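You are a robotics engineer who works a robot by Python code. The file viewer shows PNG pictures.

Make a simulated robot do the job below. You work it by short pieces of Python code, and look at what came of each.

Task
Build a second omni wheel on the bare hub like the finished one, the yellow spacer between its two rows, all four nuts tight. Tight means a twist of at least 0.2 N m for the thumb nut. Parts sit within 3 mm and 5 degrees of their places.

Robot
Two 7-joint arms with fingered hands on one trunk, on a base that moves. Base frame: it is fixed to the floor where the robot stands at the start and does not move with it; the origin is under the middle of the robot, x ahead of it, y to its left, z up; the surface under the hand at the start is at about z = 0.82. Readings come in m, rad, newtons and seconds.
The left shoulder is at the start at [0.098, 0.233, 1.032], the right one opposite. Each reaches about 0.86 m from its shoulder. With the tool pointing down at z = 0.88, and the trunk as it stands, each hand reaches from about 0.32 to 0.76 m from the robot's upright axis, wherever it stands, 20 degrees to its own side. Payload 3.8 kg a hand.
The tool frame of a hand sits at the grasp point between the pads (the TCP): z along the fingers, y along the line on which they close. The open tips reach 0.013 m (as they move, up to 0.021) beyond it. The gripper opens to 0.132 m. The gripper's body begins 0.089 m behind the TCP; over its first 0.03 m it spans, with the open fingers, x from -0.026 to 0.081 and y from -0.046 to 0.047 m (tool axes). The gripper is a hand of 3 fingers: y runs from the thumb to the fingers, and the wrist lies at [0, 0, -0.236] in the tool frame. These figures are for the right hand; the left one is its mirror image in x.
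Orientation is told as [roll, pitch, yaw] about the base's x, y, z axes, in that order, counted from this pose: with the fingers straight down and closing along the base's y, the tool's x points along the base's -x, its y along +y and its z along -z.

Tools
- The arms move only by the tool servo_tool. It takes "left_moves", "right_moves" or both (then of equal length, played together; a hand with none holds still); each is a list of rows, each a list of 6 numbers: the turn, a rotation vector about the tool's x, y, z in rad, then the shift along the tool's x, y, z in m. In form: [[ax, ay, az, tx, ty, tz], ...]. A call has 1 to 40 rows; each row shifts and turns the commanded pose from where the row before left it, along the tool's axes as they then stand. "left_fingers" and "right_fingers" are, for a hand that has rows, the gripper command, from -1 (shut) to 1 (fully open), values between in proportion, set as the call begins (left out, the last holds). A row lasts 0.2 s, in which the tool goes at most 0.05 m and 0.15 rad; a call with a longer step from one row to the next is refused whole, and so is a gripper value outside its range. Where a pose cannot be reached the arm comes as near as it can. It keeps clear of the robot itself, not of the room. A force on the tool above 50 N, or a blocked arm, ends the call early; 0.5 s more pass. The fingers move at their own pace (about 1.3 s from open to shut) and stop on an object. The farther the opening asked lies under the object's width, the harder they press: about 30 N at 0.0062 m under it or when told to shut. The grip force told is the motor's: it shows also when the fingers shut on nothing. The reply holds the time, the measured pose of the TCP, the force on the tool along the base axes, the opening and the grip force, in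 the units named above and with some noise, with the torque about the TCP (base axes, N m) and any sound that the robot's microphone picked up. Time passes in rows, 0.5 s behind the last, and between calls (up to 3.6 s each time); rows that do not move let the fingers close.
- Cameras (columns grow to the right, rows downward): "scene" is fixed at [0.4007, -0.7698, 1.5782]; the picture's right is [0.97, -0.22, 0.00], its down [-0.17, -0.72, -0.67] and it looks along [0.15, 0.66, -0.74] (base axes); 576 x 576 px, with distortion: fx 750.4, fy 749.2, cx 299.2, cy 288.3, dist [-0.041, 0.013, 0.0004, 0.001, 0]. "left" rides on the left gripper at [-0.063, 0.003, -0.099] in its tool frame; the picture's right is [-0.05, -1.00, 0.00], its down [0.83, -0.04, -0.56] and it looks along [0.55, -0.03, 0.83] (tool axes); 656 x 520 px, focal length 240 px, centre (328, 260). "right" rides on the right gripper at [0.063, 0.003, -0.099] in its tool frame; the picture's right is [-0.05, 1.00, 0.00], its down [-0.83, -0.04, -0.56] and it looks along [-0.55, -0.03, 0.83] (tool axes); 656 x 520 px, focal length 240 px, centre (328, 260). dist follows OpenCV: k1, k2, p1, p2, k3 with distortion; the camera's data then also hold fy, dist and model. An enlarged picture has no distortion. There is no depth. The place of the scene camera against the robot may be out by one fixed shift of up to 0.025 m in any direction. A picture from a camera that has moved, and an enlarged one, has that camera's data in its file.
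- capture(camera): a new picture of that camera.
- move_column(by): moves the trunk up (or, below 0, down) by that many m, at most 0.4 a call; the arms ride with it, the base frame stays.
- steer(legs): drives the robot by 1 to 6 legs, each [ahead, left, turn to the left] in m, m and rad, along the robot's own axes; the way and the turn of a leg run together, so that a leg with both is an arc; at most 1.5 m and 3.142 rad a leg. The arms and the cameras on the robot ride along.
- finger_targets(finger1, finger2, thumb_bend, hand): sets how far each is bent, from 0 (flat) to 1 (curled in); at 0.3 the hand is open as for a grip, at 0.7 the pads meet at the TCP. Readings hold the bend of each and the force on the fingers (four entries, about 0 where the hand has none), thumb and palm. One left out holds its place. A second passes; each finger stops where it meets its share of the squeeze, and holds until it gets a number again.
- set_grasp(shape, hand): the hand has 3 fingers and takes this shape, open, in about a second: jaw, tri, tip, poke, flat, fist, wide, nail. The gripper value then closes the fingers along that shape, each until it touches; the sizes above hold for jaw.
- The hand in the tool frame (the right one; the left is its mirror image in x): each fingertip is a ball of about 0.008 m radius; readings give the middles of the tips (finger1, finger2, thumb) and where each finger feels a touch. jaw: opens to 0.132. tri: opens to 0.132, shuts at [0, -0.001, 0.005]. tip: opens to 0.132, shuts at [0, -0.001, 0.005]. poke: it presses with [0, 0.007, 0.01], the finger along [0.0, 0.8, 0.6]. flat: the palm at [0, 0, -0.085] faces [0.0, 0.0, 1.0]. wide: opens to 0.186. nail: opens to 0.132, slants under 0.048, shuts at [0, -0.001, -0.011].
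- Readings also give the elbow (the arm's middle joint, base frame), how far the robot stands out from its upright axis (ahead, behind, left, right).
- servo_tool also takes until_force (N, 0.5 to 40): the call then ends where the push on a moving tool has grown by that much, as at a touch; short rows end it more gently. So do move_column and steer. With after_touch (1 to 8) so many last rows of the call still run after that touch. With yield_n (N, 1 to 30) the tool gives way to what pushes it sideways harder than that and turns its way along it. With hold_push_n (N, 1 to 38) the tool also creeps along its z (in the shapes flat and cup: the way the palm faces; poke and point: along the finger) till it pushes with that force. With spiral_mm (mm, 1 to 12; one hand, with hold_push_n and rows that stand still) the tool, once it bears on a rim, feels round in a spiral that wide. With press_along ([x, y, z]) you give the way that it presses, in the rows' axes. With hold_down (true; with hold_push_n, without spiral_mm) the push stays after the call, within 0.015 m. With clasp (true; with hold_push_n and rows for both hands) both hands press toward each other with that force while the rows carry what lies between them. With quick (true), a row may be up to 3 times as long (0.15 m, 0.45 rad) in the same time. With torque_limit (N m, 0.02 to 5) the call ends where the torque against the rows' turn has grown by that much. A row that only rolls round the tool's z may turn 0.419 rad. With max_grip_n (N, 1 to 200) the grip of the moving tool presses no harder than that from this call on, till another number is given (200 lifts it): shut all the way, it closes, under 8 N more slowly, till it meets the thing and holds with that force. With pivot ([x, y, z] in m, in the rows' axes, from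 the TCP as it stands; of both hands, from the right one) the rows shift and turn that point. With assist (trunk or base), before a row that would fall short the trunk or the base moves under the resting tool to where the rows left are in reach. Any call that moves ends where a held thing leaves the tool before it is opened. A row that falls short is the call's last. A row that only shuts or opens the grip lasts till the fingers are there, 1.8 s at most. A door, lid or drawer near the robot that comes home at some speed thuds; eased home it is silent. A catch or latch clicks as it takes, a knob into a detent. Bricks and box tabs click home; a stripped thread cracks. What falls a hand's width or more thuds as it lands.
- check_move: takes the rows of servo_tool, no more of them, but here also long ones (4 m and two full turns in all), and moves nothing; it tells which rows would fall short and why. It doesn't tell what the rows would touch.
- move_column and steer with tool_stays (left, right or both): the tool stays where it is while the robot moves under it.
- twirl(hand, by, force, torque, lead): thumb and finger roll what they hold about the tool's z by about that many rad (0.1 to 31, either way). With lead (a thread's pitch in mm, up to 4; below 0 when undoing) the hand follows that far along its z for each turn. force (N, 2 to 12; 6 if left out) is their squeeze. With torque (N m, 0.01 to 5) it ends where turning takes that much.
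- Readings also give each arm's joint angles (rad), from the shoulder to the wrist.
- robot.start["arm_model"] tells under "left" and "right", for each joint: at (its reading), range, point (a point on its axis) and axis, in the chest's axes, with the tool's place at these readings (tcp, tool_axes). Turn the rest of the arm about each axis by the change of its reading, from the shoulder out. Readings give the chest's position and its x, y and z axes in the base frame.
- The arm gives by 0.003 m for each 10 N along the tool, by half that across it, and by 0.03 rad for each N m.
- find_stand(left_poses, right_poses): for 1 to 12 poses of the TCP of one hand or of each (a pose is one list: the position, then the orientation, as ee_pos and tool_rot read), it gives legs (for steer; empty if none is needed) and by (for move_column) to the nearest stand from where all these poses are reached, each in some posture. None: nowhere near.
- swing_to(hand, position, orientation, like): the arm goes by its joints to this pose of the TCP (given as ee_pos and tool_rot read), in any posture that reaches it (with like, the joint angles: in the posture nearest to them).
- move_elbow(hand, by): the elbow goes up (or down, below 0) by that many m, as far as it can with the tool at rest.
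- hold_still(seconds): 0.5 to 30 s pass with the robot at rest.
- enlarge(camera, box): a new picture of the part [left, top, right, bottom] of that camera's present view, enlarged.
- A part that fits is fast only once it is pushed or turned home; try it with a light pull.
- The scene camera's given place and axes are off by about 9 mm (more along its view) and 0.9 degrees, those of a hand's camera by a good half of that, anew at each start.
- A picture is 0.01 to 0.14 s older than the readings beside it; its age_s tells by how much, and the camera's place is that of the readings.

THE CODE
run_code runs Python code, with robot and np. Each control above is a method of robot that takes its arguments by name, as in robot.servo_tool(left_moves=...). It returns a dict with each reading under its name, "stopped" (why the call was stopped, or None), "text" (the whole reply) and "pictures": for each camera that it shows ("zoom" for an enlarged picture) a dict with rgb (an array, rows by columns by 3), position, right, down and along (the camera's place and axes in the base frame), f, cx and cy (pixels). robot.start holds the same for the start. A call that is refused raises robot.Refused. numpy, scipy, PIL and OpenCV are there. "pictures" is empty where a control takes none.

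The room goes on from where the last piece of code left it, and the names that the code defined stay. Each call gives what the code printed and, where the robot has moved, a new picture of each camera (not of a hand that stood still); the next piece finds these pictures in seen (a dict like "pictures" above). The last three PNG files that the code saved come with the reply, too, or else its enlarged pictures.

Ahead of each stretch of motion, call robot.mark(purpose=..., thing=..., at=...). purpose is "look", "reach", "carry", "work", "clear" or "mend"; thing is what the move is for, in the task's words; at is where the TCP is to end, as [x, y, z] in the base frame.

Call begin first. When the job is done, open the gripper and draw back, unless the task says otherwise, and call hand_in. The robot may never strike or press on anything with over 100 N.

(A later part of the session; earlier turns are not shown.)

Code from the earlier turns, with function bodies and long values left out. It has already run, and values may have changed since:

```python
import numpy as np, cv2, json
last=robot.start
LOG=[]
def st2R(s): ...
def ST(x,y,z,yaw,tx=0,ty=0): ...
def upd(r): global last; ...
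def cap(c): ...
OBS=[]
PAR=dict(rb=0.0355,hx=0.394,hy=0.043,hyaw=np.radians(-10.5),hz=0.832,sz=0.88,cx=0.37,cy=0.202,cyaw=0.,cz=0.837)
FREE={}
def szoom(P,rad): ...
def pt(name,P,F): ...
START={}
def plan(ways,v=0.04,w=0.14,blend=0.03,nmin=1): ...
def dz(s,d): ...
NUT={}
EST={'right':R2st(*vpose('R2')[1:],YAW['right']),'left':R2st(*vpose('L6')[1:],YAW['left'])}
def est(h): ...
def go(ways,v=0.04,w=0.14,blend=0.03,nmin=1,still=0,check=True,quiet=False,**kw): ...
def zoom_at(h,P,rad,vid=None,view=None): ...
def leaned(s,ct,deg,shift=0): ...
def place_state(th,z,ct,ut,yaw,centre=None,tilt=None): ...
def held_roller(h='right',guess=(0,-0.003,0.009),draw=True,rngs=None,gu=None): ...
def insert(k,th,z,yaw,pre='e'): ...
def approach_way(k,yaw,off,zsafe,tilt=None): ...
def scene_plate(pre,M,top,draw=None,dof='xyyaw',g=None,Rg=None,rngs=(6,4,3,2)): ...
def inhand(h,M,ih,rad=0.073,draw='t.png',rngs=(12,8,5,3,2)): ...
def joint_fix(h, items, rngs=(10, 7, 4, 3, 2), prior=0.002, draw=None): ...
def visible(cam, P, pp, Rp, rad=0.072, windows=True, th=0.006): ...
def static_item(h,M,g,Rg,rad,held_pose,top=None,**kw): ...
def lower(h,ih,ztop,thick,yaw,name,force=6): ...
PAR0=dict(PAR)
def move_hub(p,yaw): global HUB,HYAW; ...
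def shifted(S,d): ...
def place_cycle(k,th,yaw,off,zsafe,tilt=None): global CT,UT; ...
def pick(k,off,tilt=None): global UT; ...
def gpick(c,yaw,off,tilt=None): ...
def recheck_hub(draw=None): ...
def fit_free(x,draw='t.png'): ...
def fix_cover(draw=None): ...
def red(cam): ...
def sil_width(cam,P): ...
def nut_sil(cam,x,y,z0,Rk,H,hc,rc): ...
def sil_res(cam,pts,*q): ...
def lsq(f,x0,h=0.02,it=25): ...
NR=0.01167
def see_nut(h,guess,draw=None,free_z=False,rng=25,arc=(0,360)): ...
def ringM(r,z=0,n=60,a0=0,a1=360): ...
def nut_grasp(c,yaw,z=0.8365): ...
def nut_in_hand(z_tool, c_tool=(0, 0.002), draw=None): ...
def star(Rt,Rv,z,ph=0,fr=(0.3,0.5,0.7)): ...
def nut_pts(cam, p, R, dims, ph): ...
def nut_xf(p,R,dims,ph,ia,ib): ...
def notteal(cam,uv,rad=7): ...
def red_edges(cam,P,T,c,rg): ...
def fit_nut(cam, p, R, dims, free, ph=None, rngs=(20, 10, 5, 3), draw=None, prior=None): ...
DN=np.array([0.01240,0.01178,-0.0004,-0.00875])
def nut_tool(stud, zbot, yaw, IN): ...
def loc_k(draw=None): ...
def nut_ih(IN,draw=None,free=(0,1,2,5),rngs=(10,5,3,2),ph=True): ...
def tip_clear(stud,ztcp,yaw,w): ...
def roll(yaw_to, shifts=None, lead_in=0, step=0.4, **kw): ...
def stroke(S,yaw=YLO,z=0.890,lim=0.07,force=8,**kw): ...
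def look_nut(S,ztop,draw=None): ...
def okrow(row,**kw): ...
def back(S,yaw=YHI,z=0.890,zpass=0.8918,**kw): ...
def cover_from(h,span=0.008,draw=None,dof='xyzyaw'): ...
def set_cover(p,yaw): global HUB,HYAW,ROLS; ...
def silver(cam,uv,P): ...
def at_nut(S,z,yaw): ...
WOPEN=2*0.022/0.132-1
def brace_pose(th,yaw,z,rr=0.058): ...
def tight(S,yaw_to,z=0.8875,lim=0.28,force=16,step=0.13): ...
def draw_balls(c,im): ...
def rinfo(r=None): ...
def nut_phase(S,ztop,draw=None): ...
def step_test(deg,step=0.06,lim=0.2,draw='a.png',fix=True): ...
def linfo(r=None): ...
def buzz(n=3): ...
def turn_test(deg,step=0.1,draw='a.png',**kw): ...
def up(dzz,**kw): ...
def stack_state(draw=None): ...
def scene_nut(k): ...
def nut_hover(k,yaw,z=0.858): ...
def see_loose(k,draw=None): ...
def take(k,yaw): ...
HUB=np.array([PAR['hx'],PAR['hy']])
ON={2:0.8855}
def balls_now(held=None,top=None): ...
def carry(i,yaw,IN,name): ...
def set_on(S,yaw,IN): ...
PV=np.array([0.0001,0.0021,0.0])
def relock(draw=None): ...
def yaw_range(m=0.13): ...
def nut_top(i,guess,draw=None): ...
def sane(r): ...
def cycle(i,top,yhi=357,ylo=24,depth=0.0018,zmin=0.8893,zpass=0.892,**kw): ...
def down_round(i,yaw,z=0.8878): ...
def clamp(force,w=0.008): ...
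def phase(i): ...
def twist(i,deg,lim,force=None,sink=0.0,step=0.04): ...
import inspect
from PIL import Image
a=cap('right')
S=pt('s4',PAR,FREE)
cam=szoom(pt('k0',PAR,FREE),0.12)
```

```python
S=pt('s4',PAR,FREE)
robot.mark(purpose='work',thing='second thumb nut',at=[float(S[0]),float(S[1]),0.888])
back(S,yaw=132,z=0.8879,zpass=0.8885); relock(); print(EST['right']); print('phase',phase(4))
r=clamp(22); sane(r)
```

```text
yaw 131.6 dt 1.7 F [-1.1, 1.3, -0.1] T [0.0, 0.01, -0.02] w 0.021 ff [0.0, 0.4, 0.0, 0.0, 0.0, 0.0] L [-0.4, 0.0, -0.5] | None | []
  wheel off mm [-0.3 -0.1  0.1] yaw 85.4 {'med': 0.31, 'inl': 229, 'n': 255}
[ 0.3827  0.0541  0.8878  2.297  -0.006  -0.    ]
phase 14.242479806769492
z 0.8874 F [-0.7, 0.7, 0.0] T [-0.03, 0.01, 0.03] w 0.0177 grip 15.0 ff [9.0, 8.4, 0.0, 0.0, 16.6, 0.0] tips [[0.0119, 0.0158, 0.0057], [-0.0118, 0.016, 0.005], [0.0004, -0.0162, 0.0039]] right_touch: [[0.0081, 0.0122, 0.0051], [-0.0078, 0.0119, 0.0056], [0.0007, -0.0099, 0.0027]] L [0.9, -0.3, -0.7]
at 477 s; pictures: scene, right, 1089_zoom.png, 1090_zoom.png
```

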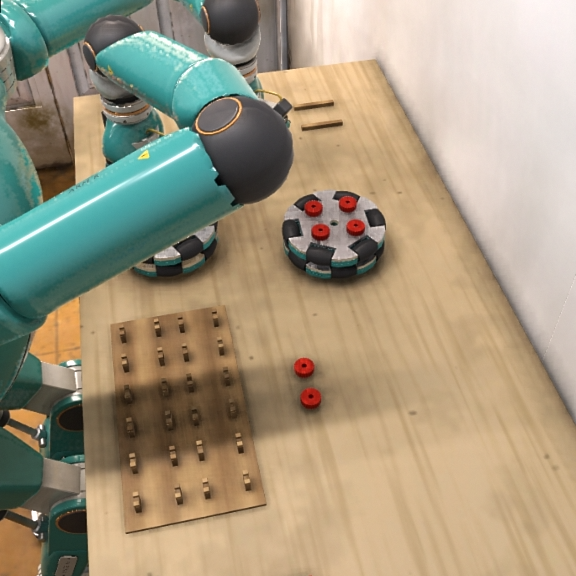

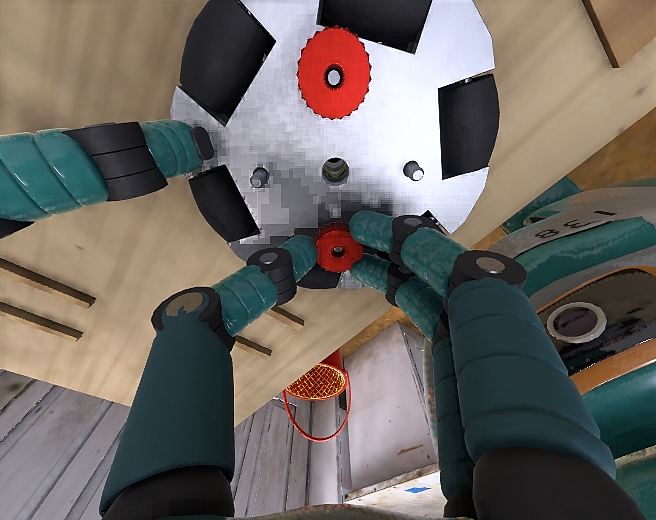

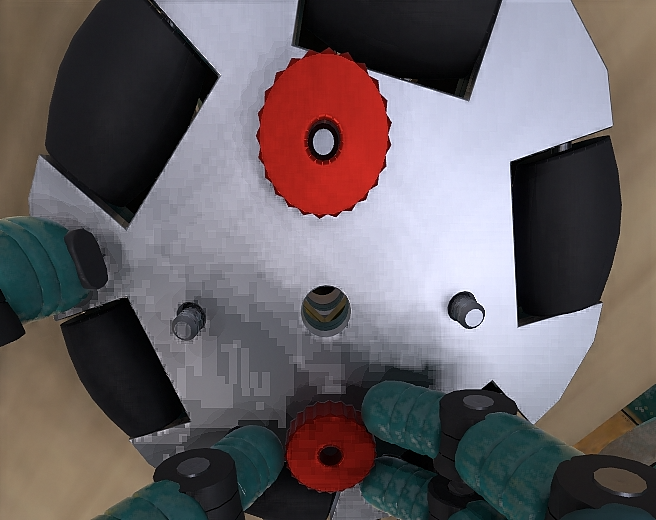

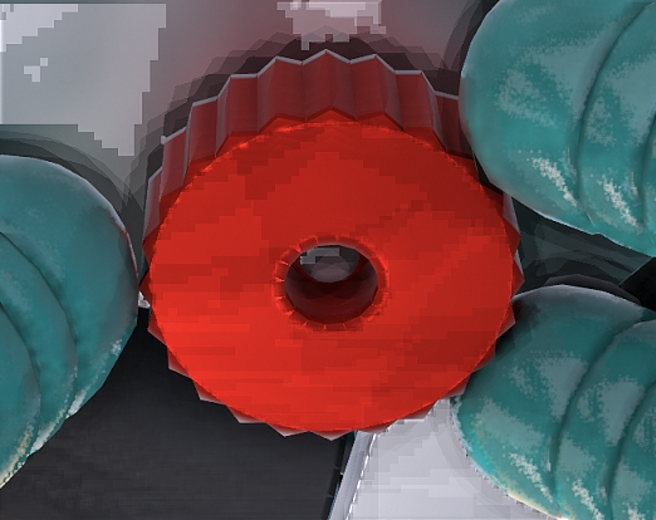

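```python
r=twist(4,34,0.28,step=0.05)
print(r['text'])
```

```text
yaw 98.1 dt 3.9 F [0.9, -1.4, 1.3] T [0.0, 0.0, 0.26] w 0.0155 ff [13.2, 12.5, 0.1, 0.0, 20.2, 0.1] L [0.0, -0.4, 0.2] | None | []
z 0.8865 F [0.9, -1.4, 1.3] T [0.0, 0.0, 0.26] w 0.0155 grip 21.3 ff [13.2, 12.5, 0.1, 0.0, 20.2, 0.1] tips [[0.0114, 0.0134, 0.0051], [-0.0127, 0.0175, 0.0051], [0.0003, -0.0159, 0.0043]] right_touch: [[0.0068, 0.0098, 0.005], [-0.0089, 0.0119, 0.0055], [-0.0001, -0.0098, 0.0038]] L [0.0, -0.4, 0.2]
  wheel off mm [-2.5  0.6  0. ] yaw 80.6 {'med': 0.25, 'inl': 249, 'n': 268}
  hand -33.5 wheel -4.8 nut on stud (mod 15) -10.4 phase 3.9 TCP z 0.8874
time: 481.0
left_ee_pos: [0.5274, 0.124, 0.8723]
left_tool_rot: [-0.001, -0.001, -0.784]
left_contact_force: [0.0, -0.4, 0.2]
left_wrist_torque: [0.01, -0.01, 0.02]
left_width: 0.1847
left_finger_force: 0.0
left_shape: wide
left_bend: [0.01, 0.04, 0.0]
left_finger forces: [0.0, 0.0, 0.0, 0.0, 0.0, 0.1]
left_fingertips: [[-0.013, 0.1022, -0.013], [0.0115, 0.1001, -0.0106], [-0.0003, -0.102, -0.015]]
left_joint angles: [1.943, 1.103, -1.037, 2.061, -1.414, 1.738, -0.935]
left_elbow: [0.4535, 0.4145, 1.0534]
right_ee_pos: [0.3828, 0.0529, 0.8865]
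right_tool_rot: [0.0, 0.004, 1.713]
right_contact_force: [0.9, -1.4, 1.3]
right_wrist_torque: [0.0, 0.0, 0.26]
right_width: 0.0155
right_finger_force: 21.3
right_shape: tip
right_bend: [0.67, 0.65, 0.65]
right_finger forces: [13.2, 12.5, 0.1, 0.0, 20.2, 0.1]
right_fingertips: [[0.0114, 0.0134, 0.0051], [-0.0127, 0.0175, 0.0051], [0.0003, -0.0159, 0.0043]]
right_touch: [[0.0068, 0.0098, 0.005], [-0.0089, 0.0119, 0.0055], [-0.0001, -0.0098, 0.0038]]
right_joint angles: [2.538, 0.618, -1.457, 2.103, -1.175, 1.33, 1.831]
right_elbow: [0.4716, -0.2225, 1.1843]
right joints allow a turn about the tool's z of: [1.396, -4.887]
trunk travel left (down, up): [-0.326, 0.156]
robot x, y, heading: [0.0892, -0.0002, -0.0]
stands out: [0.536, 0.283, 0.476, 0.303]
chest position: [0.1363, -0.0004, 1.0271]
chest axes: [[0.8591, 0.0, -0.5119], [0.0, 1.0, 0.0], [0.5119, 0.0, 0.8591]]
stops so far: 1, the hardest at 62 N
at 481 s; pictures: scene, right, 1093_zoom.png, 1095_zoom.png, 1096_zoom.png
```

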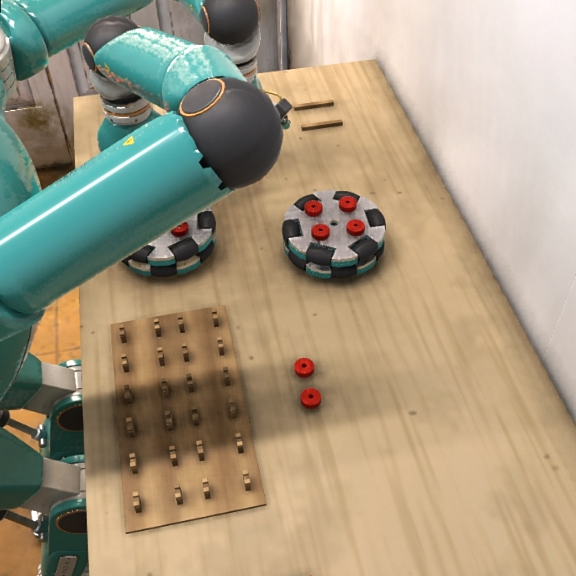

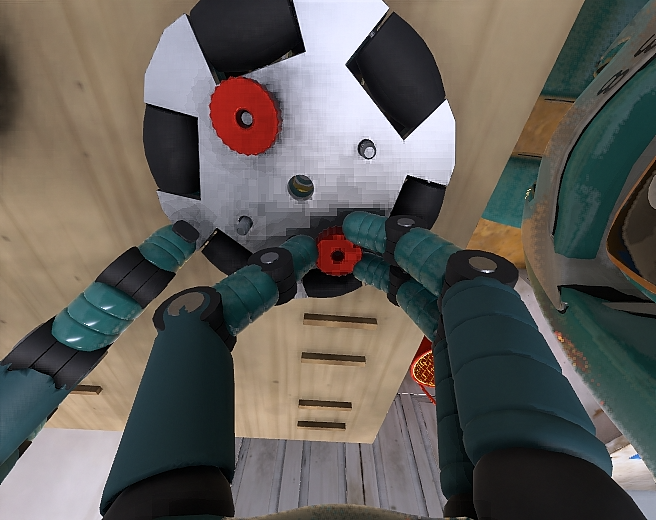

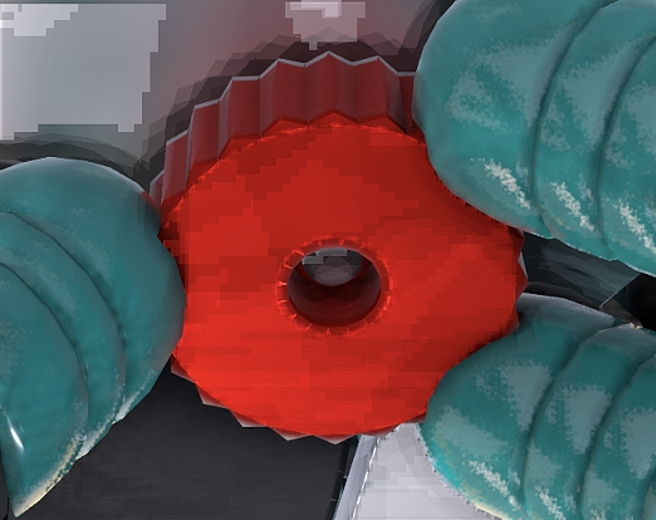

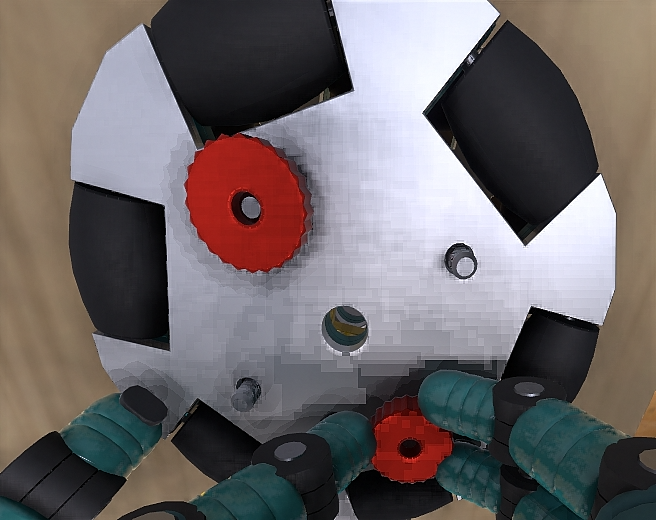

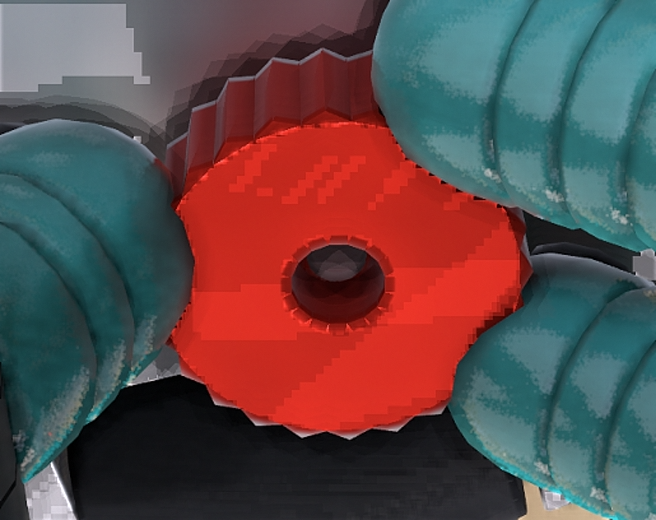

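```python
r=robot.capture(camera='right'); print(r.keys()); print(r['text'][:600])
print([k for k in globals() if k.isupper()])
print(HUB, np.degrees(PAR['hyaw']), np.degrees(PAR['kyaw']))
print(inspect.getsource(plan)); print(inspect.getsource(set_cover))
```

```text
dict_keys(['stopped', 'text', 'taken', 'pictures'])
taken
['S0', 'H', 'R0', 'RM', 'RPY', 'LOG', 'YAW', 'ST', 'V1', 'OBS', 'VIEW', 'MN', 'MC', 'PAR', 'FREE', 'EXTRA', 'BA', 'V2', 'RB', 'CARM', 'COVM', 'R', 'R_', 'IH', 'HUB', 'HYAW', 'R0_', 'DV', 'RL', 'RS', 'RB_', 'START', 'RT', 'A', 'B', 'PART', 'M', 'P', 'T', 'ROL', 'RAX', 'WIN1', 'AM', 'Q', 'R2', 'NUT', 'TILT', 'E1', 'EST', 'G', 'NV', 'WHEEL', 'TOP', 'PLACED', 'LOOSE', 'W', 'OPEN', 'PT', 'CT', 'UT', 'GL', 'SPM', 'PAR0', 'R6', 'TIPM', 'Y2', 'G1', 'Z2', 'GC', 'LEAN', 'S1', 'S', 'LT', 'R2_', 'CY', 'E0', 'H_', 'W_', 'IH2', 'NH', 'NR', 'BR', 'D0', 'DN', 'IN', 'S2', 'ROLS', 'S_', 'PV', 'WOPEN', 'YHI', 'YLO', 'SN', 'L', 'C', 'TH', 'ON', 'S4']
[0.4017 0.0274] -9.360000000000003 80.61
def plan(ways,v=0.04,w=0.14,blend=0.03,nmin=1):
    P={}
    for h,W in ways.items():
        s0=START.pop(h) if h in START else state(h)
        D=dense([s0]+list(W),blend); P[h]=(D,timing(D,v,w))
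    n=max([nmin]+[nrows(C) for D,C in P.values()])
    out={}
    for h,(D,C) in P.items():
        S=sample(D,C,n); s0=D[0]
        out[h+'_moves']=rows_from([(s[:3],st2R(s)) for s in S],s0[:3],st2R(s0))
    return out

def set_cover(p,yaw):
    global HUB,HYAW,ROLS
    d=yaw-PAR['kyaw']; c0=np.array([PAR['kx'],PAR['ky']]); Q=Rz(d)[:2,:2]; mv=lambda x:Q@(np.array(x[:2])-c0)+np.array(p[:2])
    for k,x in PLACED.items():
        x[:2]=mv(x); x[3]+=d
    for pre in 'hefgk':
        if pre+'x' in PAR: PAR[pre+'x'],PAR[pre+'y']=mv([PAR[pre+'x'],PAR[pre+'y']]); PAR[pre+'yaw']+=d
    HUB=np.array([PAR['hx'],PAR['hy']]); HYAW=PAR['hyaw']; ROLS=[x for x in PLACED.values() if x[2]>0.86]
at 481 s; pictures: none, as the robot has not moved
```

```python
print({k:round(float(v),4) for k,v in PAR0.items() if k[0]=='h'})
print({k:round(float(v),4) for k,v in PAR.items() if k[0] in 'hkw'})
print(type(LOG), len(LOG)); 
im=robot.start['pictures']['scene']['rgb']; now=cap('scene')['rgb']
Image.fromarray(np.hstack([im[170:310,100:240],now[170:310,100:240]])).resize((1120,560),Image.LANCZOS).save('a.png')
# start place of hub from first observations
print([ (o if not isinstance(o,(list,tuple)) else o) for o in (OBS if isinstance(OBS,list) else list(OBS.items())) if 's1' in str(o) or 'h0' in str(o)][:10])
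```

```text
{'hx': 0.3874, 'hy': 0.0456, 'hyaw': -0.1949, 'hz': 0.8339}
{'hx': 0.4017, 'hy': 0.0274, 'hyaw': -0.1634, 'hz': 0.8339, 'kx': 0.4021, 'ky': 0.0268, 'kz': 0.872, 'kyaw': 1.4069}
<class 'list'> 237
[('L0', {'position': array([0.434 , 0.0325, 1.087 ]), 'right': array([ 0.0517, -0.9986,  0.0008]), 'down': array([-0.8307, -0.0426,  0.5551]), 'along': array([-0.5543, -0.0293, -0.8318]), 'f': 892.9, 'cx': 357.7, 'cy': 705.7, 'age_s': 0.03}, 's1', array([184.8158, 160.6408])), ('L0', {'position': array([0.434 , 0.0325, 1.087 ]), 'right': array([ 0.0517, -0.9986,  0.0008]), 'down': array([-0.8307, -0.0426,  0.5551]), 'along': array([-0.5543, -0.0293, -0.8318]), 'f': 892.9, 'cx': 357.7, 'cy': 705.7, 'age_s': 0.03}, 'h0', array([299.3068, 287.6085])), ('L1', {'position': array([0.3687, 0.2666, 1.003 ]), 'right': array([0.9985, 0.0555, 0.0022]), 'down': array([ 0.045 , -0.831 ,  0.5545]), 'along': array([ 0.0326, -0.5536, -0.8322]), 'f': 1136.4, 'cx': 271.3, 'cy': -189.1, 'age_s': 0.047}, 'h0', array([311.0401, 216.1896])), ('L1', {'position': array([0.3687, 0.2666, 1.003 ]), 'right': array([0.9985, 0.0555, 0.0022]), 'down': array([ 0.045 , -0.831 ,  0.5545]), 'along': array([ 0.0326, -0.5536, -0.8322]), 'f': 1136.4, 'cx': 271.3, 'cy': -189.1, 'age_s': 0.047}, 's1', array([483.3, 380.7])), ('L2', {'position': array([0.3614, 0.2535, 0.947 ]), 'right': array([ 0.9993,  0.0361, -0.0019]), 'down': array([ 0.031 , -0.8279,  0.56  ]), 'along': array([ 0.0187, -0.5597, -0.8285]), 'f': 1017.4, 'cx': 228.5, 'cy': -400.2, 'age_s': 0.033}, 'h0', array([322.9146, 182.9427])), ('S', {'position': array([ 0.4007, -0.7698,  1.5782]), 'right': array([ 0.9744, -0.2248,  0.    ]), 'down': array([-0.1661, -0.7201, -0.6737]), 'along': array([ 0.1514,  0.6565, -0.739 ]), 'f': 3885.4, 'cx': 1142.3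, 'cy': 852.5, 'age_s': 0.053}, 's1', array([472.6, 382.4])), ('R2', {'position': array([ 0.3587, -0.1097,  0.9747]), 'right': array([-0.8729,  0.4878, -0.0037]), 'down': array([0.4045, 0.728 , 0.5536]), 'along': array([ 0.2727,  0.4818, -0.8328]), 'f': 833.3, 'cx': 165.1, 'cy': 34.7, 'age_s': 0.047}, 's1', array([329.1047, 498.6439]))]
at 481 s; pictures: a.png
```

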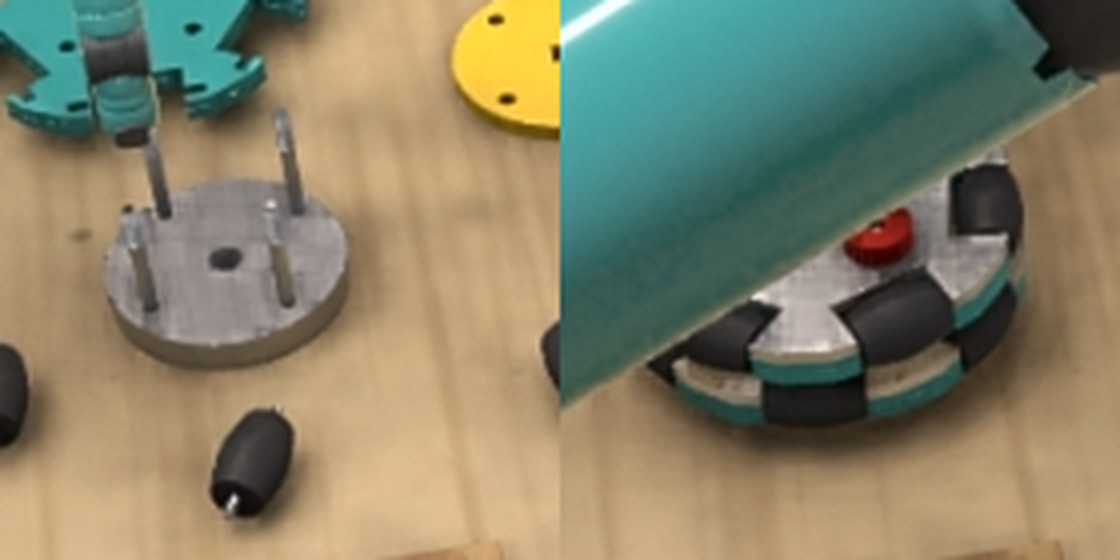

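```python
r=upd(robot.hold_still(seconds=0.8)); print(r['right_wrist_torque'],r['right_contact_force'],r['left_wrist_torque'])
S=pt('s2',PAR,FREE); print(S)
for z in (0.8878,):
    print(z,[(y,round(float(tip_clear(S,z,y,0.016)),1)) for y in range(130,25,-5)])
    print(z,[(y,round(float(tip_clear(S,z,y,0.022)),1)) for y in range(130,25,-5)])
    print(z,[(y,round(float(tip_clear(S,z,y,0.016)),1)) for y in range(355,250,-5)])
    print(z,[(y,round(float(tip_clear(S,z,y,0.022)),1)) for y in range(355,250,-5)])
```

```text
[-0.01, 0.03, 0.19] [0.7, -0.6, 0.6] [-0.04, 0.03, 0.04]
[ 0.4214 -0.0002  0.8811]
0.8878 [(130, 0.1), (125, 0.6), (120, 1.3), (115, 2.0), (110, 2.9), (105, 3.9), (100, 5.0), (95, 6.2), (90, 6.6), (85, 6.8), (80, 7.2), (75, 7.7), (70, 7.0), (65, 5.9), (60, 4.8), (55, 3.9), (50, 3.2), (45, 2.5), (40, 2.1), (35, 1.7), (30, 1.3)]
0.8878 [(130, -0.4), (125, 0.3), (120, 1.1), (115, 2.1), (110, 3.2), (105, 4.4), (100, 4.9), (95, 4.7), (90, 4.6), (85, 4.9), (80, 5.4), (75, 6.1), (70, 6.9), (65, 5.6), (60, 4.4), (55, 3.3), (50, 2.4), (45, 1.6), (40, 1.0), (35, 0.7), (30, 0.3)]
0.8878 [(355, 0.7), (350, 1.1), (345, 1.5), (340, 2.1), (335, 2.8), (330, 3.6), (325, 4.6), (320, 5.6), (315, 5.7), (310, 5.7), (305, 5.8), (300, 6.2), (295, 6.7), (290, 6.4), (285, 5.2), (280, 4.1), (275, 3.2), (270, 2.3), (265, 1.6), (260, 1.1), (255, 0.7)]
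0.8878 [(355, -0.5), (350, -0.1), (345, 0.4), (340, 1.0), (335, 1.8), (330, 2.7), (325, 3.7), (320, 4.7), (315, 4.5), (310, 4.1), (305, 4.0), (300, 4.2), (295, 4.6), (290, 5.3), (285, 6.1), (280, 5.0), (275, 3.7), (270, 2.6), (265, 1.6), (260, 0.8), (255, 0.2)]
at 482 s; pictures: scene
```

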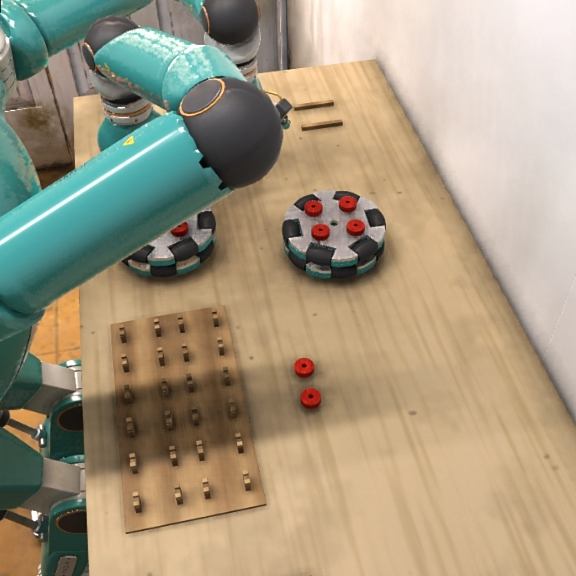

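```python
scene_nut('n2'); scene_nut('n3')
S4=pt('s4',PAR,FREE)
def left_at(tip,yaw,lean=0.0):
    s=ST(0,0,0,yaw); s[4:6]=0
    return s
s=EST['right'].copy(); hov=nut_hover('n2',275)
a=dz(s,0.024); a[3]+=0.03; b=s+0.75*(hov-s); b[2]=0.915; b[3]=s[3]+0.85*(hov[3]-s[3]); 
d=np.radians(100); tipw=S4[:2]+0.075*np.array([np.cos(d),np.sin(d)]); lw=ST(*(tipw+0.102*np.array([np.cos(d),np.sin(d)])),0.915,10)
l0=EST['left'].copy(); la=l0+0.15*(lw-l0); la[2]=0.91; la[1]+=0.02
ways={'right':[a,b,hov],'left':[la,lw]}
for h in ways: START[h]=EST[h].copy()
m=plan(ways,0.035,0.14,0.025); print({k:len(v) for k,v in m.items()}); print(robot.check_move(**m)['text']); print(lw,hov)
```

```text
n2 [ 0.5377 -0.2274  0.8333] {'med': 0.19, 'n': 114}
n3 [ 0.5347 -0.2728  0.8333] {'med': 0.14, 'n': 113}
{'right_moves': 25, 'left_moves': 25}
left hand would fall short: row 19, 20, 21, 22, 23, 24 (row 19: joint 4 at its end (1 is at the shoulder); short by 0.006 m and 0.035 rad; the last pose is in reach with the trunk moved by -0.05 m; with assist the robot looks for a place from which the rows are in reach)
left fingertips at the last pose, as now bent (base frame): [[0.345, 0.332, 0.928], [0.322, 0.325, 0.926], [0.37, 0.128, 0.93]]
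right fingertips at the last pose, as now bent (base frame): [[0.544, -0.214, 0.852], [0.55, -0.238, 0.852], [0.516, -0.229, 0.854]]
[0.3511 0.2293 0.915  0.1745 0.     0.    ] [ 0.5356 -0.2277  0.858   4.7997  0.      0.    ]
at 482 s; pictures: scene, 1102_zoom.png, 1103_zoom.png
```

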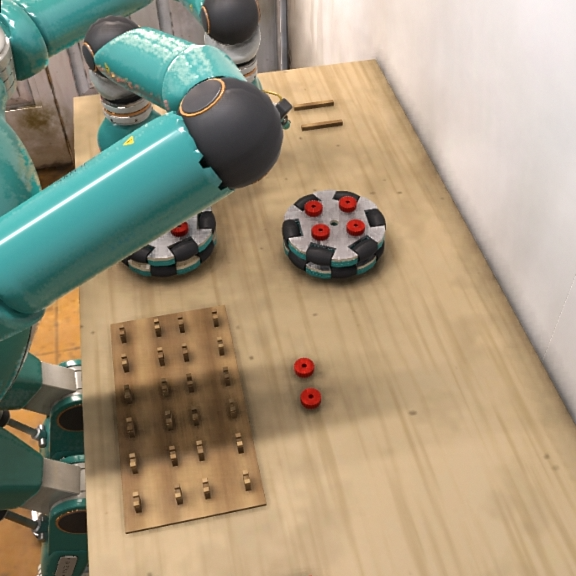

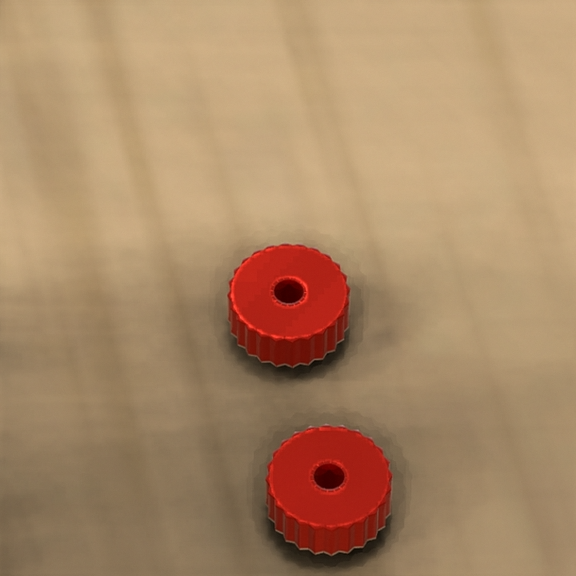

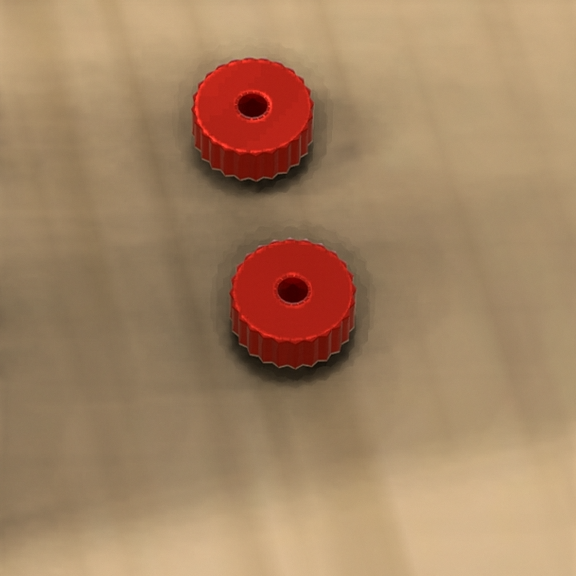

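```python
TIPL=np.array([-0.0003,-0.102,-0.015])
def thumb_at(P,dirn,lean=0.):
    s=ST(0,0,0,dirn-90,lean); s[:3]=np.array(P)-st2R(s)@TIPL; return s
def chk2(ways):
    for h in ways: START[h]=EST[h].copy()
    m=plan(ways,0.05,0.15,0.02); return robot.check_move(**{k:x[:40] for k,x in m.items()})['text'].split('\n')[0][:230]
l0=EST['left'].copy()
for dirn in (60,70,80,90,100):
    for lean in (0,10):
        t=thumb_at([S4[0],S4[1],0.8935],dirn,lean); u=thumb_at([S4[0]+0.06*np.cos(np.radians(dirn)),S4[1]+0.06*np.sin(np.radians(dirn)),0.915],dirn,lean)
        v=thumb_at([S4[0]+0.05*np.cos(np.radians(dirn)),S4[1]+0.05*np.sin(np.radians(dirn)),0.8935],dirn,lean)
        print(dirn,lean,t[:3].round(3),chk2({'left':[u]}),'||',chk2({'left':[u,t]}))
```

```text
60 0 [0.433 0.143 0.878] every row is in reach || every row is in reach
60 10 [0.431 0.14  0.861] every row is in reach || every row is in reach
70 0 [0.416 0.151 0.878] every row is in reach || every row is in reach
70 10 [0.415 0.147 0.861] every row is in reach || every row is in reach
80 0 [0.399 0.155 0.878] every row is in reach || every row is in reach
80 10 [0.399 0.151 0.861] every row is in reach || left hand would fall short: row 6, 8 (row 6: joint 4 at its end (1 is at the shoulder); short by 0.006 m and 0.017 rad; another posture of the arm reaches the last pose; with assist the robot looks for a place from which the rows 
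90 0 [0.382 0.157 0.878] left hand would fall short: row 7, 8 (row 7: joint 4, 6 at its end (1 is at the shoulder); short by 0.018 m and 0.087 rad; another posture of the arm reaches the last pose; with assist the robot looks for a place from which the ro || left hand would fall short: row 6, 7 (row 6: joint 4 at its end (1 is at the shoulder); short by 0.007 m and 0.035 rad; another posture of the arm reaches the last pose; with assist the robot looks for a place from which the rows 
90 10 [0.382 0.153 0.861] left hand would fall short: row 7, 8 (row 7: joint 4, 6 at its end (1 is at the shoulder); short by 0.02 m and 0.087 rad; another posture of the arm reaches the last pose; with assist the robot looks for a place from which the row || left hand would fall short: row 6, 7, 8 (row 6: joint 4 at its end (1 is at the shoulder); short by 0.008 m and 0.035 rad; another posture of the arm reaches the last pose; with assist the robot looks for a place from which the ro
100 0 [0.364 0.155 0.878] left hand would fall short: row 7, 8, 9 (row 7: joint 4, 6 at its end (1 is at the shoulder); short by 0.03 m and 0.14 rad; the last pose is in reach with the trunk moved by -0.05 m; with assist the robot looks for a place from wh || left hand would fall short: row 6, 7, 8 (row 6: joint 4 at its end (1 is at the shoulder); short by 0.007 m and 0.035 rad; another posture of the arm reaches the last pose; with assist the robot looks for a place from which the ro
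100 10 [0.365 0.151 0.861] left hand would fall short: row 6, 7, 8, 9 (row 6: joint 4, 6 at its end (1 is at the shoulder); short by 0.006 m and 0.035 rad; the last pose is in reach with the trunk moved by -0.1 m; with assist the robot looks for a place fro || left hand would fall short: row 6, 7, 8, 9 (row 6: joint 4, 6 at its end (1 is at the shoulder); short by 0.006 m and 0.035 rad; the last pose is in reach with the trunk moved by -0.1 m; with assist the robot looks for a place fro
at 482 s; pictures: scene
```

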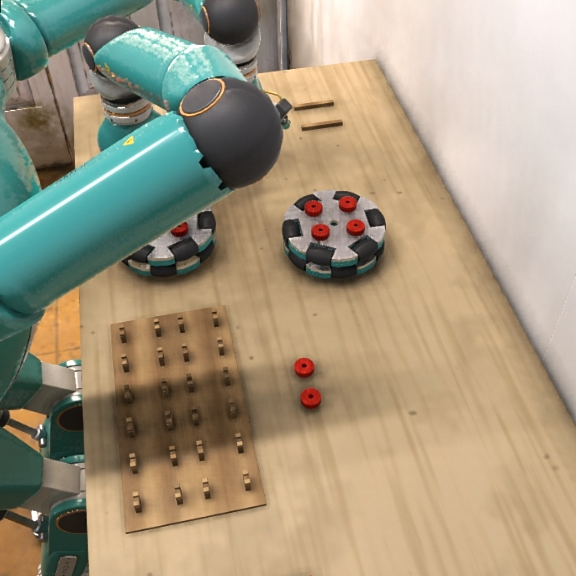

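```python
def thumb_at(P,dirn,lean=0.,ty=0.):
    s=ST(0,0,0,dirn-90,lean,ty); s[:3]=np.array(P)-st2R(s)@TIPL; return s
for dirn in (80,88,95):
    for ty in (8,15):
        t=thumb_at([S4[0],S4[1],0.8935],dirn,10,ty); u=thumb_at([S4[0]+0.085*np.cos(np.radians(dirn)),S4[1]+0.085*np.sin(np.radians(dirn)),0.93],dirn,10,ty)
        print(dirn,ty,t[:3].round(3),'wrist',(t[:3]+st2R(t)@[0,0,-0.236]).round(3),chk2({'left':[u]})[:90],'||',chk2({'left':[u,t]})[:120])
```

```text
80 8 [0.395 0.152 0.861] wrist [0.435 0.187 1.091] every row is in reach || every row is in reach
80 15 [0.393 0.153 0.862] wrist [0.459 0.182 1.086] every row is in reach || every row is in reach
88 8 [0.382 0.153 0.861] wrist [0.416 0.193 1.091] every row is in reach || every row is in reach
88 15 [0.379 0.153 0.862] wrist [0.441 0.191 1.086] every row is in reach || every row is in reach
95 8 [0.37  0.152 0.861] wrist [0.399 0.196 1.091] every row is in reach || left hand would fall short: row 8, 9, 10 (row 8: joint 4 at its end (1 is at the shoulder); short by 0.008 m and 0.052 r
95 15 [0.367 0.152 0.862] wrist [0.424 0.198 1.086] every row is in reach || every row is in reach
at 482 s; pictures: scene
```

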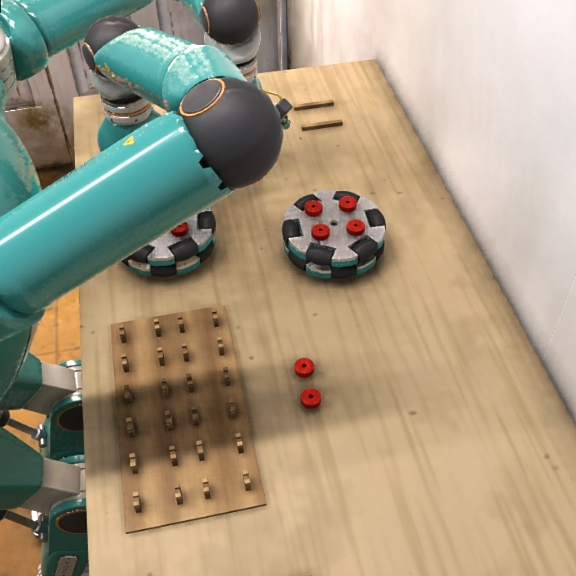

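```python
s=EST['right'].copy(); hov=nut_hover('n2',278)
a=dz(s,0.026); a[3]+=0.03; b=s+0.8*(hov-s); b[2]=0.915; b[3]=s[3]+0.88*(hov[3]-s[3])
lw=thumb_at([S4[0]+0.003,S4[1]+0.085,0.93],88,10,12); l0=EST['left'].copy(); la=l0+0.15*(lw-l0); la[:3]=l0[:3]+[0,0.035,0.025]
ways={'right':[a,b,hov],'left':[la,lw]}
for h in ways: START[h]=EST[h].copy()
m=plan(ways,0.035,0.14,0.02); t=robot.check_move(**m)['text']; print(t); assert t.startswith('every')
robot.mark(purpose='clear',thing='second thumb nut',at=[float(x) for x in a[:3]])
r=upd(robot.servo_tool(right_moves=[[0.]*6],right_fingers=WOPEN)); rinfo()
robot.mark(purpose='reach',thing='third thumb nut',at=[float(x) for x in dz(hov,-0.023)[:3]])
r=go(ways,v=0.035,w=0.14,blend=0.02,right_fingers=2*0.032/0.132-1); rinfo()
see_loose('n2','a.png')
```

```text
every row is in reach
left fingertips at the last pose, as now bent (base frame): [[0.4, 0.34, 0.89], [0.376, 0.338, 0.894], [0.385, 0.139, 0.93]]
right fingertips at the last pose, as now bent (base frame): [[0.543, -0.214, 0.852], [0.551, -0.237, 0.852], [0.516, -0.23, 0.853]]
z 0.8866 F [-0.2, -1.7, -0.1] T [-0.01, -0.01, 0.04] w 0.0201 grip 0.0 ff [0.9, 0.2, 0.0, 0.0, 0.2, 0.0] tips [[0.0123, 0.0161, 0.0042], [-0.0117, 0.0202, 0.0054], [0.0006, -0.0195, 0.0043]] right_touch: [[0.0067, 0.0105, 0.0044], -, -] L [-0.3, 0.0, -0.5]
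right pos [ 0.5324 -0.2267  0.8586] yaw/tx/ty [277.5    0.29   0.4 ] F [-0.7, -0.2, -0.2] T [0.01, 0.01, -0.02] w 0.032 grip 0.0 stop None
left pos [0.3832 0.2358 0.8984] yaw/tx/ty [-2.04  9.94 11.92] F [-0.4, -0.1, -0.2] T [-0.01, 0.03, -0.02] w 0.1847 grip 0.1 stop None
z 0.8586 F [-0.7, -0.2, -0.2] T [0.01, 0.01, -0.02] w 0.032 grip 0.0 ff [0.1, 0.0, 0.0, 0.1, 0.0, 0.0] tips [[0.0122, 0.024, 0.0049], [-0.0117, 0.0243, 0.0058], [-0.0003, -0.0247, 0.003]]  L [-0.4, -0.1, -0.2]
n2 seen off mm [3.07 0.08 2.01] {'med': 0.23, 'n': 113}
at 488 s; pictures: scene, right, left, a.png
```

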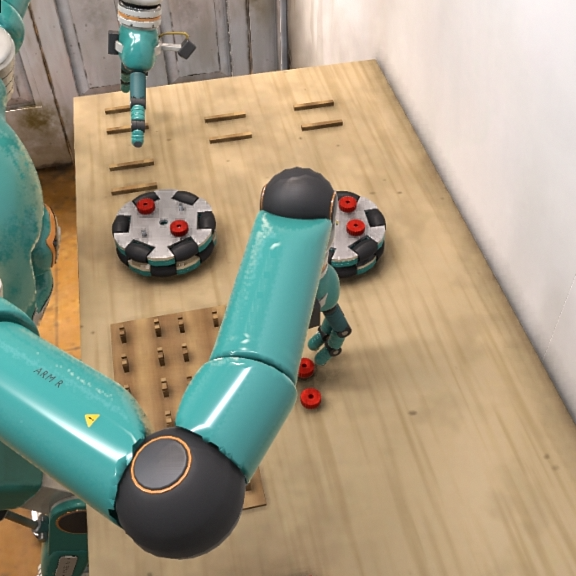

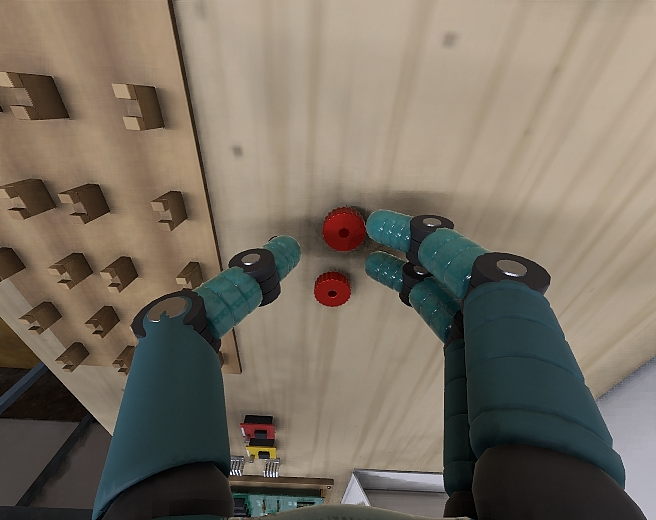

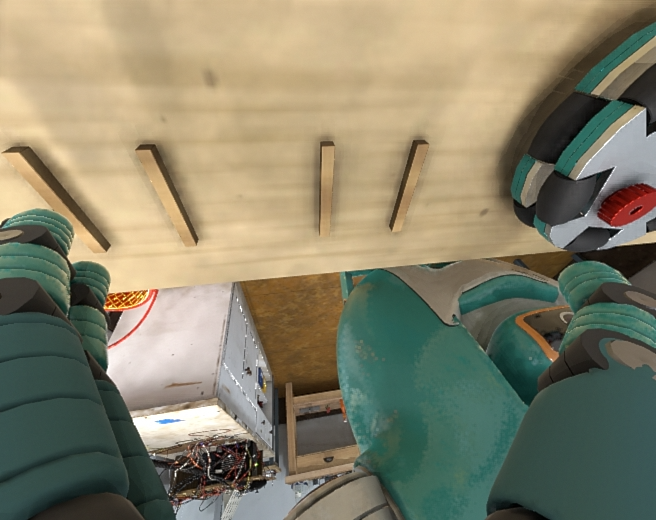

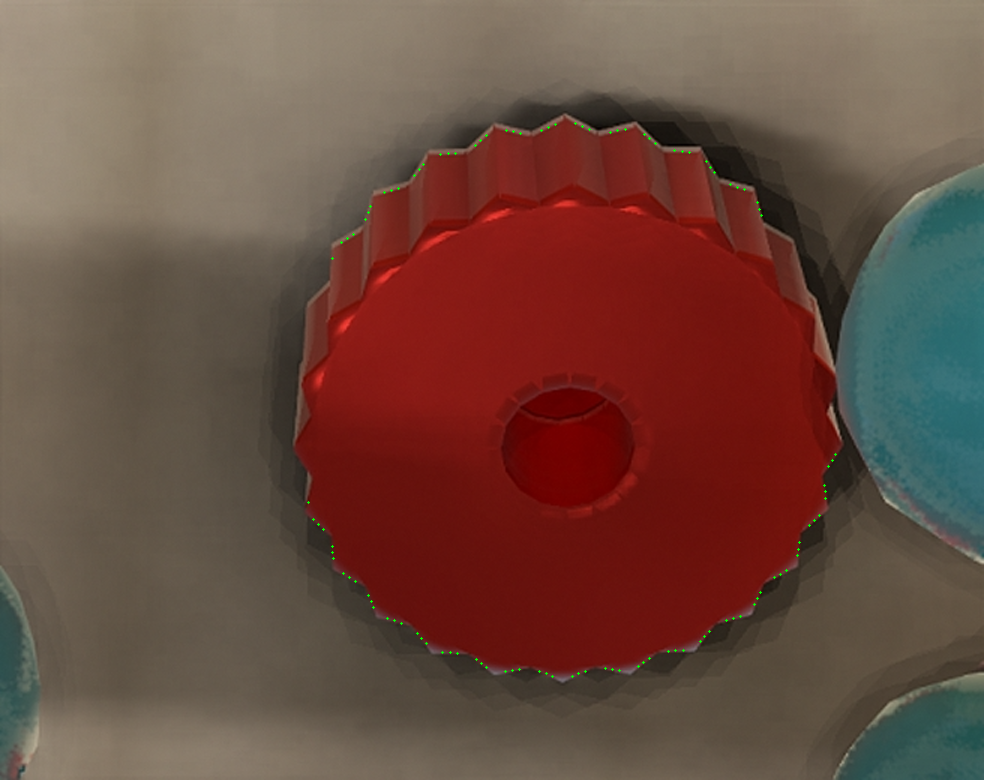

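```python
for _ in range(2):
    g=NUT['n2'].copy(); cam=zoom_at('right',g,0.02)
    (pn,_,_,ph_),info=fit_nut(cam,g,np.eye(3),DN,[0,1,2,5],rngs=(30,12,5,3,2)); print(((pn-g)*1e3).round(2),info)
print(EST['right'])
t=nut_hover('n2',278,NUT['n2'][2]+0.0014); t0=dz(t,0.014)
r=go({'right':[t0,t]},v=0.006,w=0.1,blend=0.003); rinfo()
see_loose('n2','a.png'); print(EST['right'], (EST['right']-t)[:3]*1e3)
```

```text
[0.02 0.03 0.05] {'med': 0.29, 'n': 113}
[0.02 0.03 0.05] {'med': 0.29, 'n': 113}
[ 0.5313 -0.2274  0.8562  4.8458  0.0035  0.0049]
right pos [ 0.5364 -0.2284  0.8356] yaw/tx/ty [277.78  -0.11  -0.17] F [1.0, 0.1, -0.1] T [0.0, 0.01, -0.01] w 0.032 grip 0.0 stop None
z 0.8356 F [1.0, 0.1, -0.1] T [0.0, 0.01, -0.01] w 0.032 grip 0.0 ff [0.0, 0.0, 0.0, 0.1, 0.0, 0.1] tips [[0.0122, 0.024, 0.0049], [-0.0117, 0.0243, 0.0058], [-0.0003, -0.0247, 0.003]]  L [0.2, -0.1, -0.1]
n2 seen off mm [-0.66  0.2   0.36] {'med': 0.43, 'n': 113}
[ 0.5366 -0.2282  0.8347  4.8493 -0.0014 -0.0021] [ 0.9789 -0.4419 -0.0019]
at 490 s; pictures: scene, right, a.png
```

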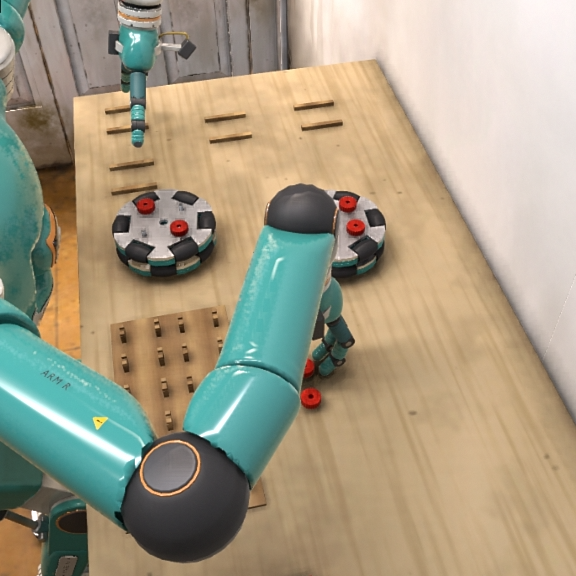

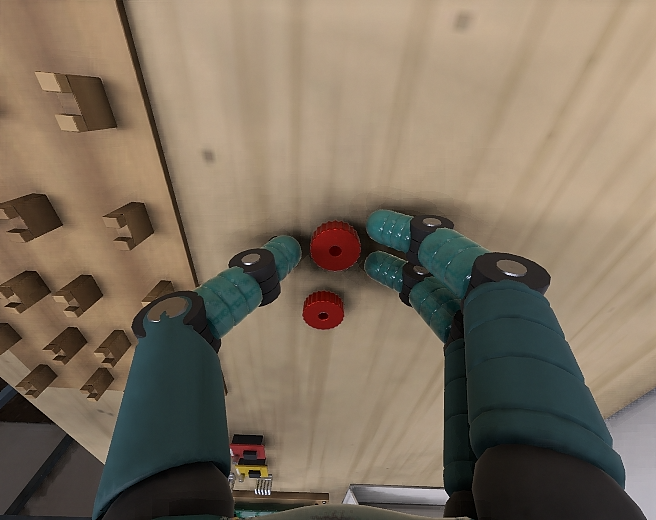

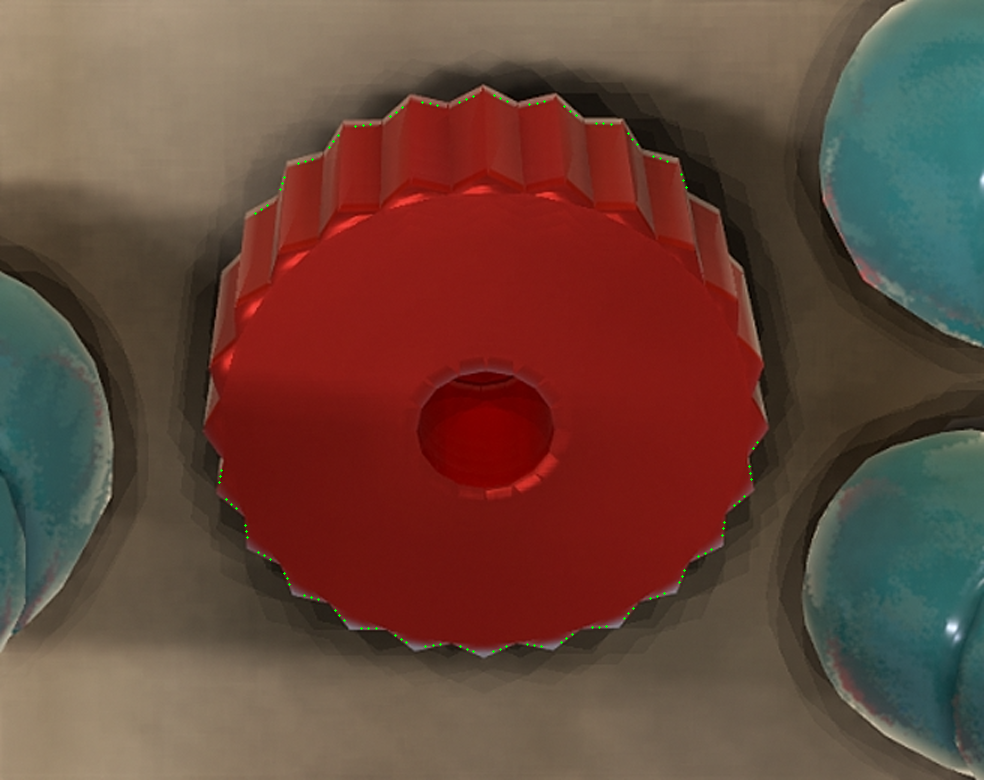

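```python
r=upd(robot.servo_tool(right_moves=[[0.]*6]*2,right_fingers=-1,max_grip_n=8)); rinfo()
p,R=est('right'); g=NUT['n2'].copy(); cam=zoom_at('right',g,0.02)
(pn,Rn,_,ph_),info=fit_nut(cam,g,np.eye(3),DN,[0,1,2,5],rngs=(30,12,5,3,2),draw='b.png'); print('in tool',R.T@(pn-p)*1e3,info)
IN=(R.T@(pn-p),R.T@Rn,ph_); assert r['right_width']>0.013 and info['med']<0.6
NUT.pop('n2')
S,IN=carry(3,350,IN,'third thumb nut')
def nut_clear(i,z,yaw,w):
    S=pt('s%d'%i,PAR,FREE); e=(w-0.015)/2
    tips=np.array([[0.012,0.0163+e,0.0055],[-0.012,0.0163+e,0.0055],[0,-0.017-e,0.0042]])-[0,0.0018,0]; B=[]
    for t in tips:
        sg=np.sign(t[1])
        for k,rr in((0,0.009),(0.0035,0.0095),(0.007,0.010),(0.014,0.010)): B.append([t[0],t[1]+sg*k,t[2]-k,rr])
    B=np.array(B); P=B[:,:3]@st2R(ST(0,0,0,yaw)).T+[S[0],S[1],z]; d=1
    for j,top in ON.items():
        if j==i: continue
        Q=pt('s%d'%j,PAR,FREE); h=np.linalg.norm(P[:,:2]-Q[:2],axis=1)-NR; v=np.maximum(P[:,2]-top,0); d=min(d,(np.hypot(h,v)-B[:,3]).min())
    return d*1e3
print(NR)
for z,w in((0.8878,0.016),(0.889,0.016),(0.8918,0.022),(0.8935,0.022)):
    print(z,w,'nuts',round(min(nut_clear(3,z,y,w) for y in range(20,360,3)),1),'rollers',round(min(tip_clear(S,z,y,w) for y in range(20,360,3)),1))
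```

```text
z 0.8357 F [-0.1, 0.1, 0.2] T [-0.02, 0.02, -0.02] w 0.0185 grip 6.2 ff [2.7, 2.3, 0.0, 0.0, 4.8, 0.0] tips [[0.0121, 0.0172, 0.005], [-0.0123, 0.0162, 0.0053], [0.0006, -0.017, 0.0035]] right_touch: [[0.0069, 0.0122, 0.0048], [-0.0068, 0.0118, 0.0043], [0.0021, -0.0107, 0.0039]] L [0.7, -0.5, -0.3]
in tool [0.9891 1.9293 1.218 ] {'med': 0.42, 'n': 85}
right pos [0.3737 0.005  0.9002] yaw/tx/ty [350.2   -0.29  -0.23] F [-0.2, 0.9, -0.3] T [0.01, 0.01, 0.0] w 0.0187 grip 6.3 stop None
z 0.9002 F [-0.2, 0.9, -0.3] T [0.01, 0.01, 0.0] w 0.0187 grip 6.3 ff [2.6, 2.7, 0.0, 0.1, 5.1, 0.0] tips [[0.0121, 0.0172, 0.005], [-0.0115, 0.0152, 0.0053], [0.0006, -0.017, 0.0035]] right_touch: [[0.0069, 0.0127, 0.0058], [-0.0071, 0.0109, 0.0056], [0.0015, -0.0107, 0.0045]] L [-0.2, 0.0, 0.0]
right sees plate off by mm [ 0.06  0.42 -0.47] yaw -0.12 {'med': 0.24, 'inl': 135, 'n': 145}
nut in tool [1.1  1.84 0.89] world [0.3735 0.0068 0.8995] tilt [-0.06 -0.15] {'med': 0.33, 'n': 76}
nut axis off mm [-0.5541 -0.7611 18.3311]
0.01167
0.8878 0.016 nuts 1.3 rollers -1.1
0.889 0.016 nuts 1.9 rollers -0.0
0.8918 0.022 nuts 1.5 rollers 1.8
0.8935 0.022 nuts 2.8 rollers 3.4
at 495 s; pictures: scene, right, a.png, b.png
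```

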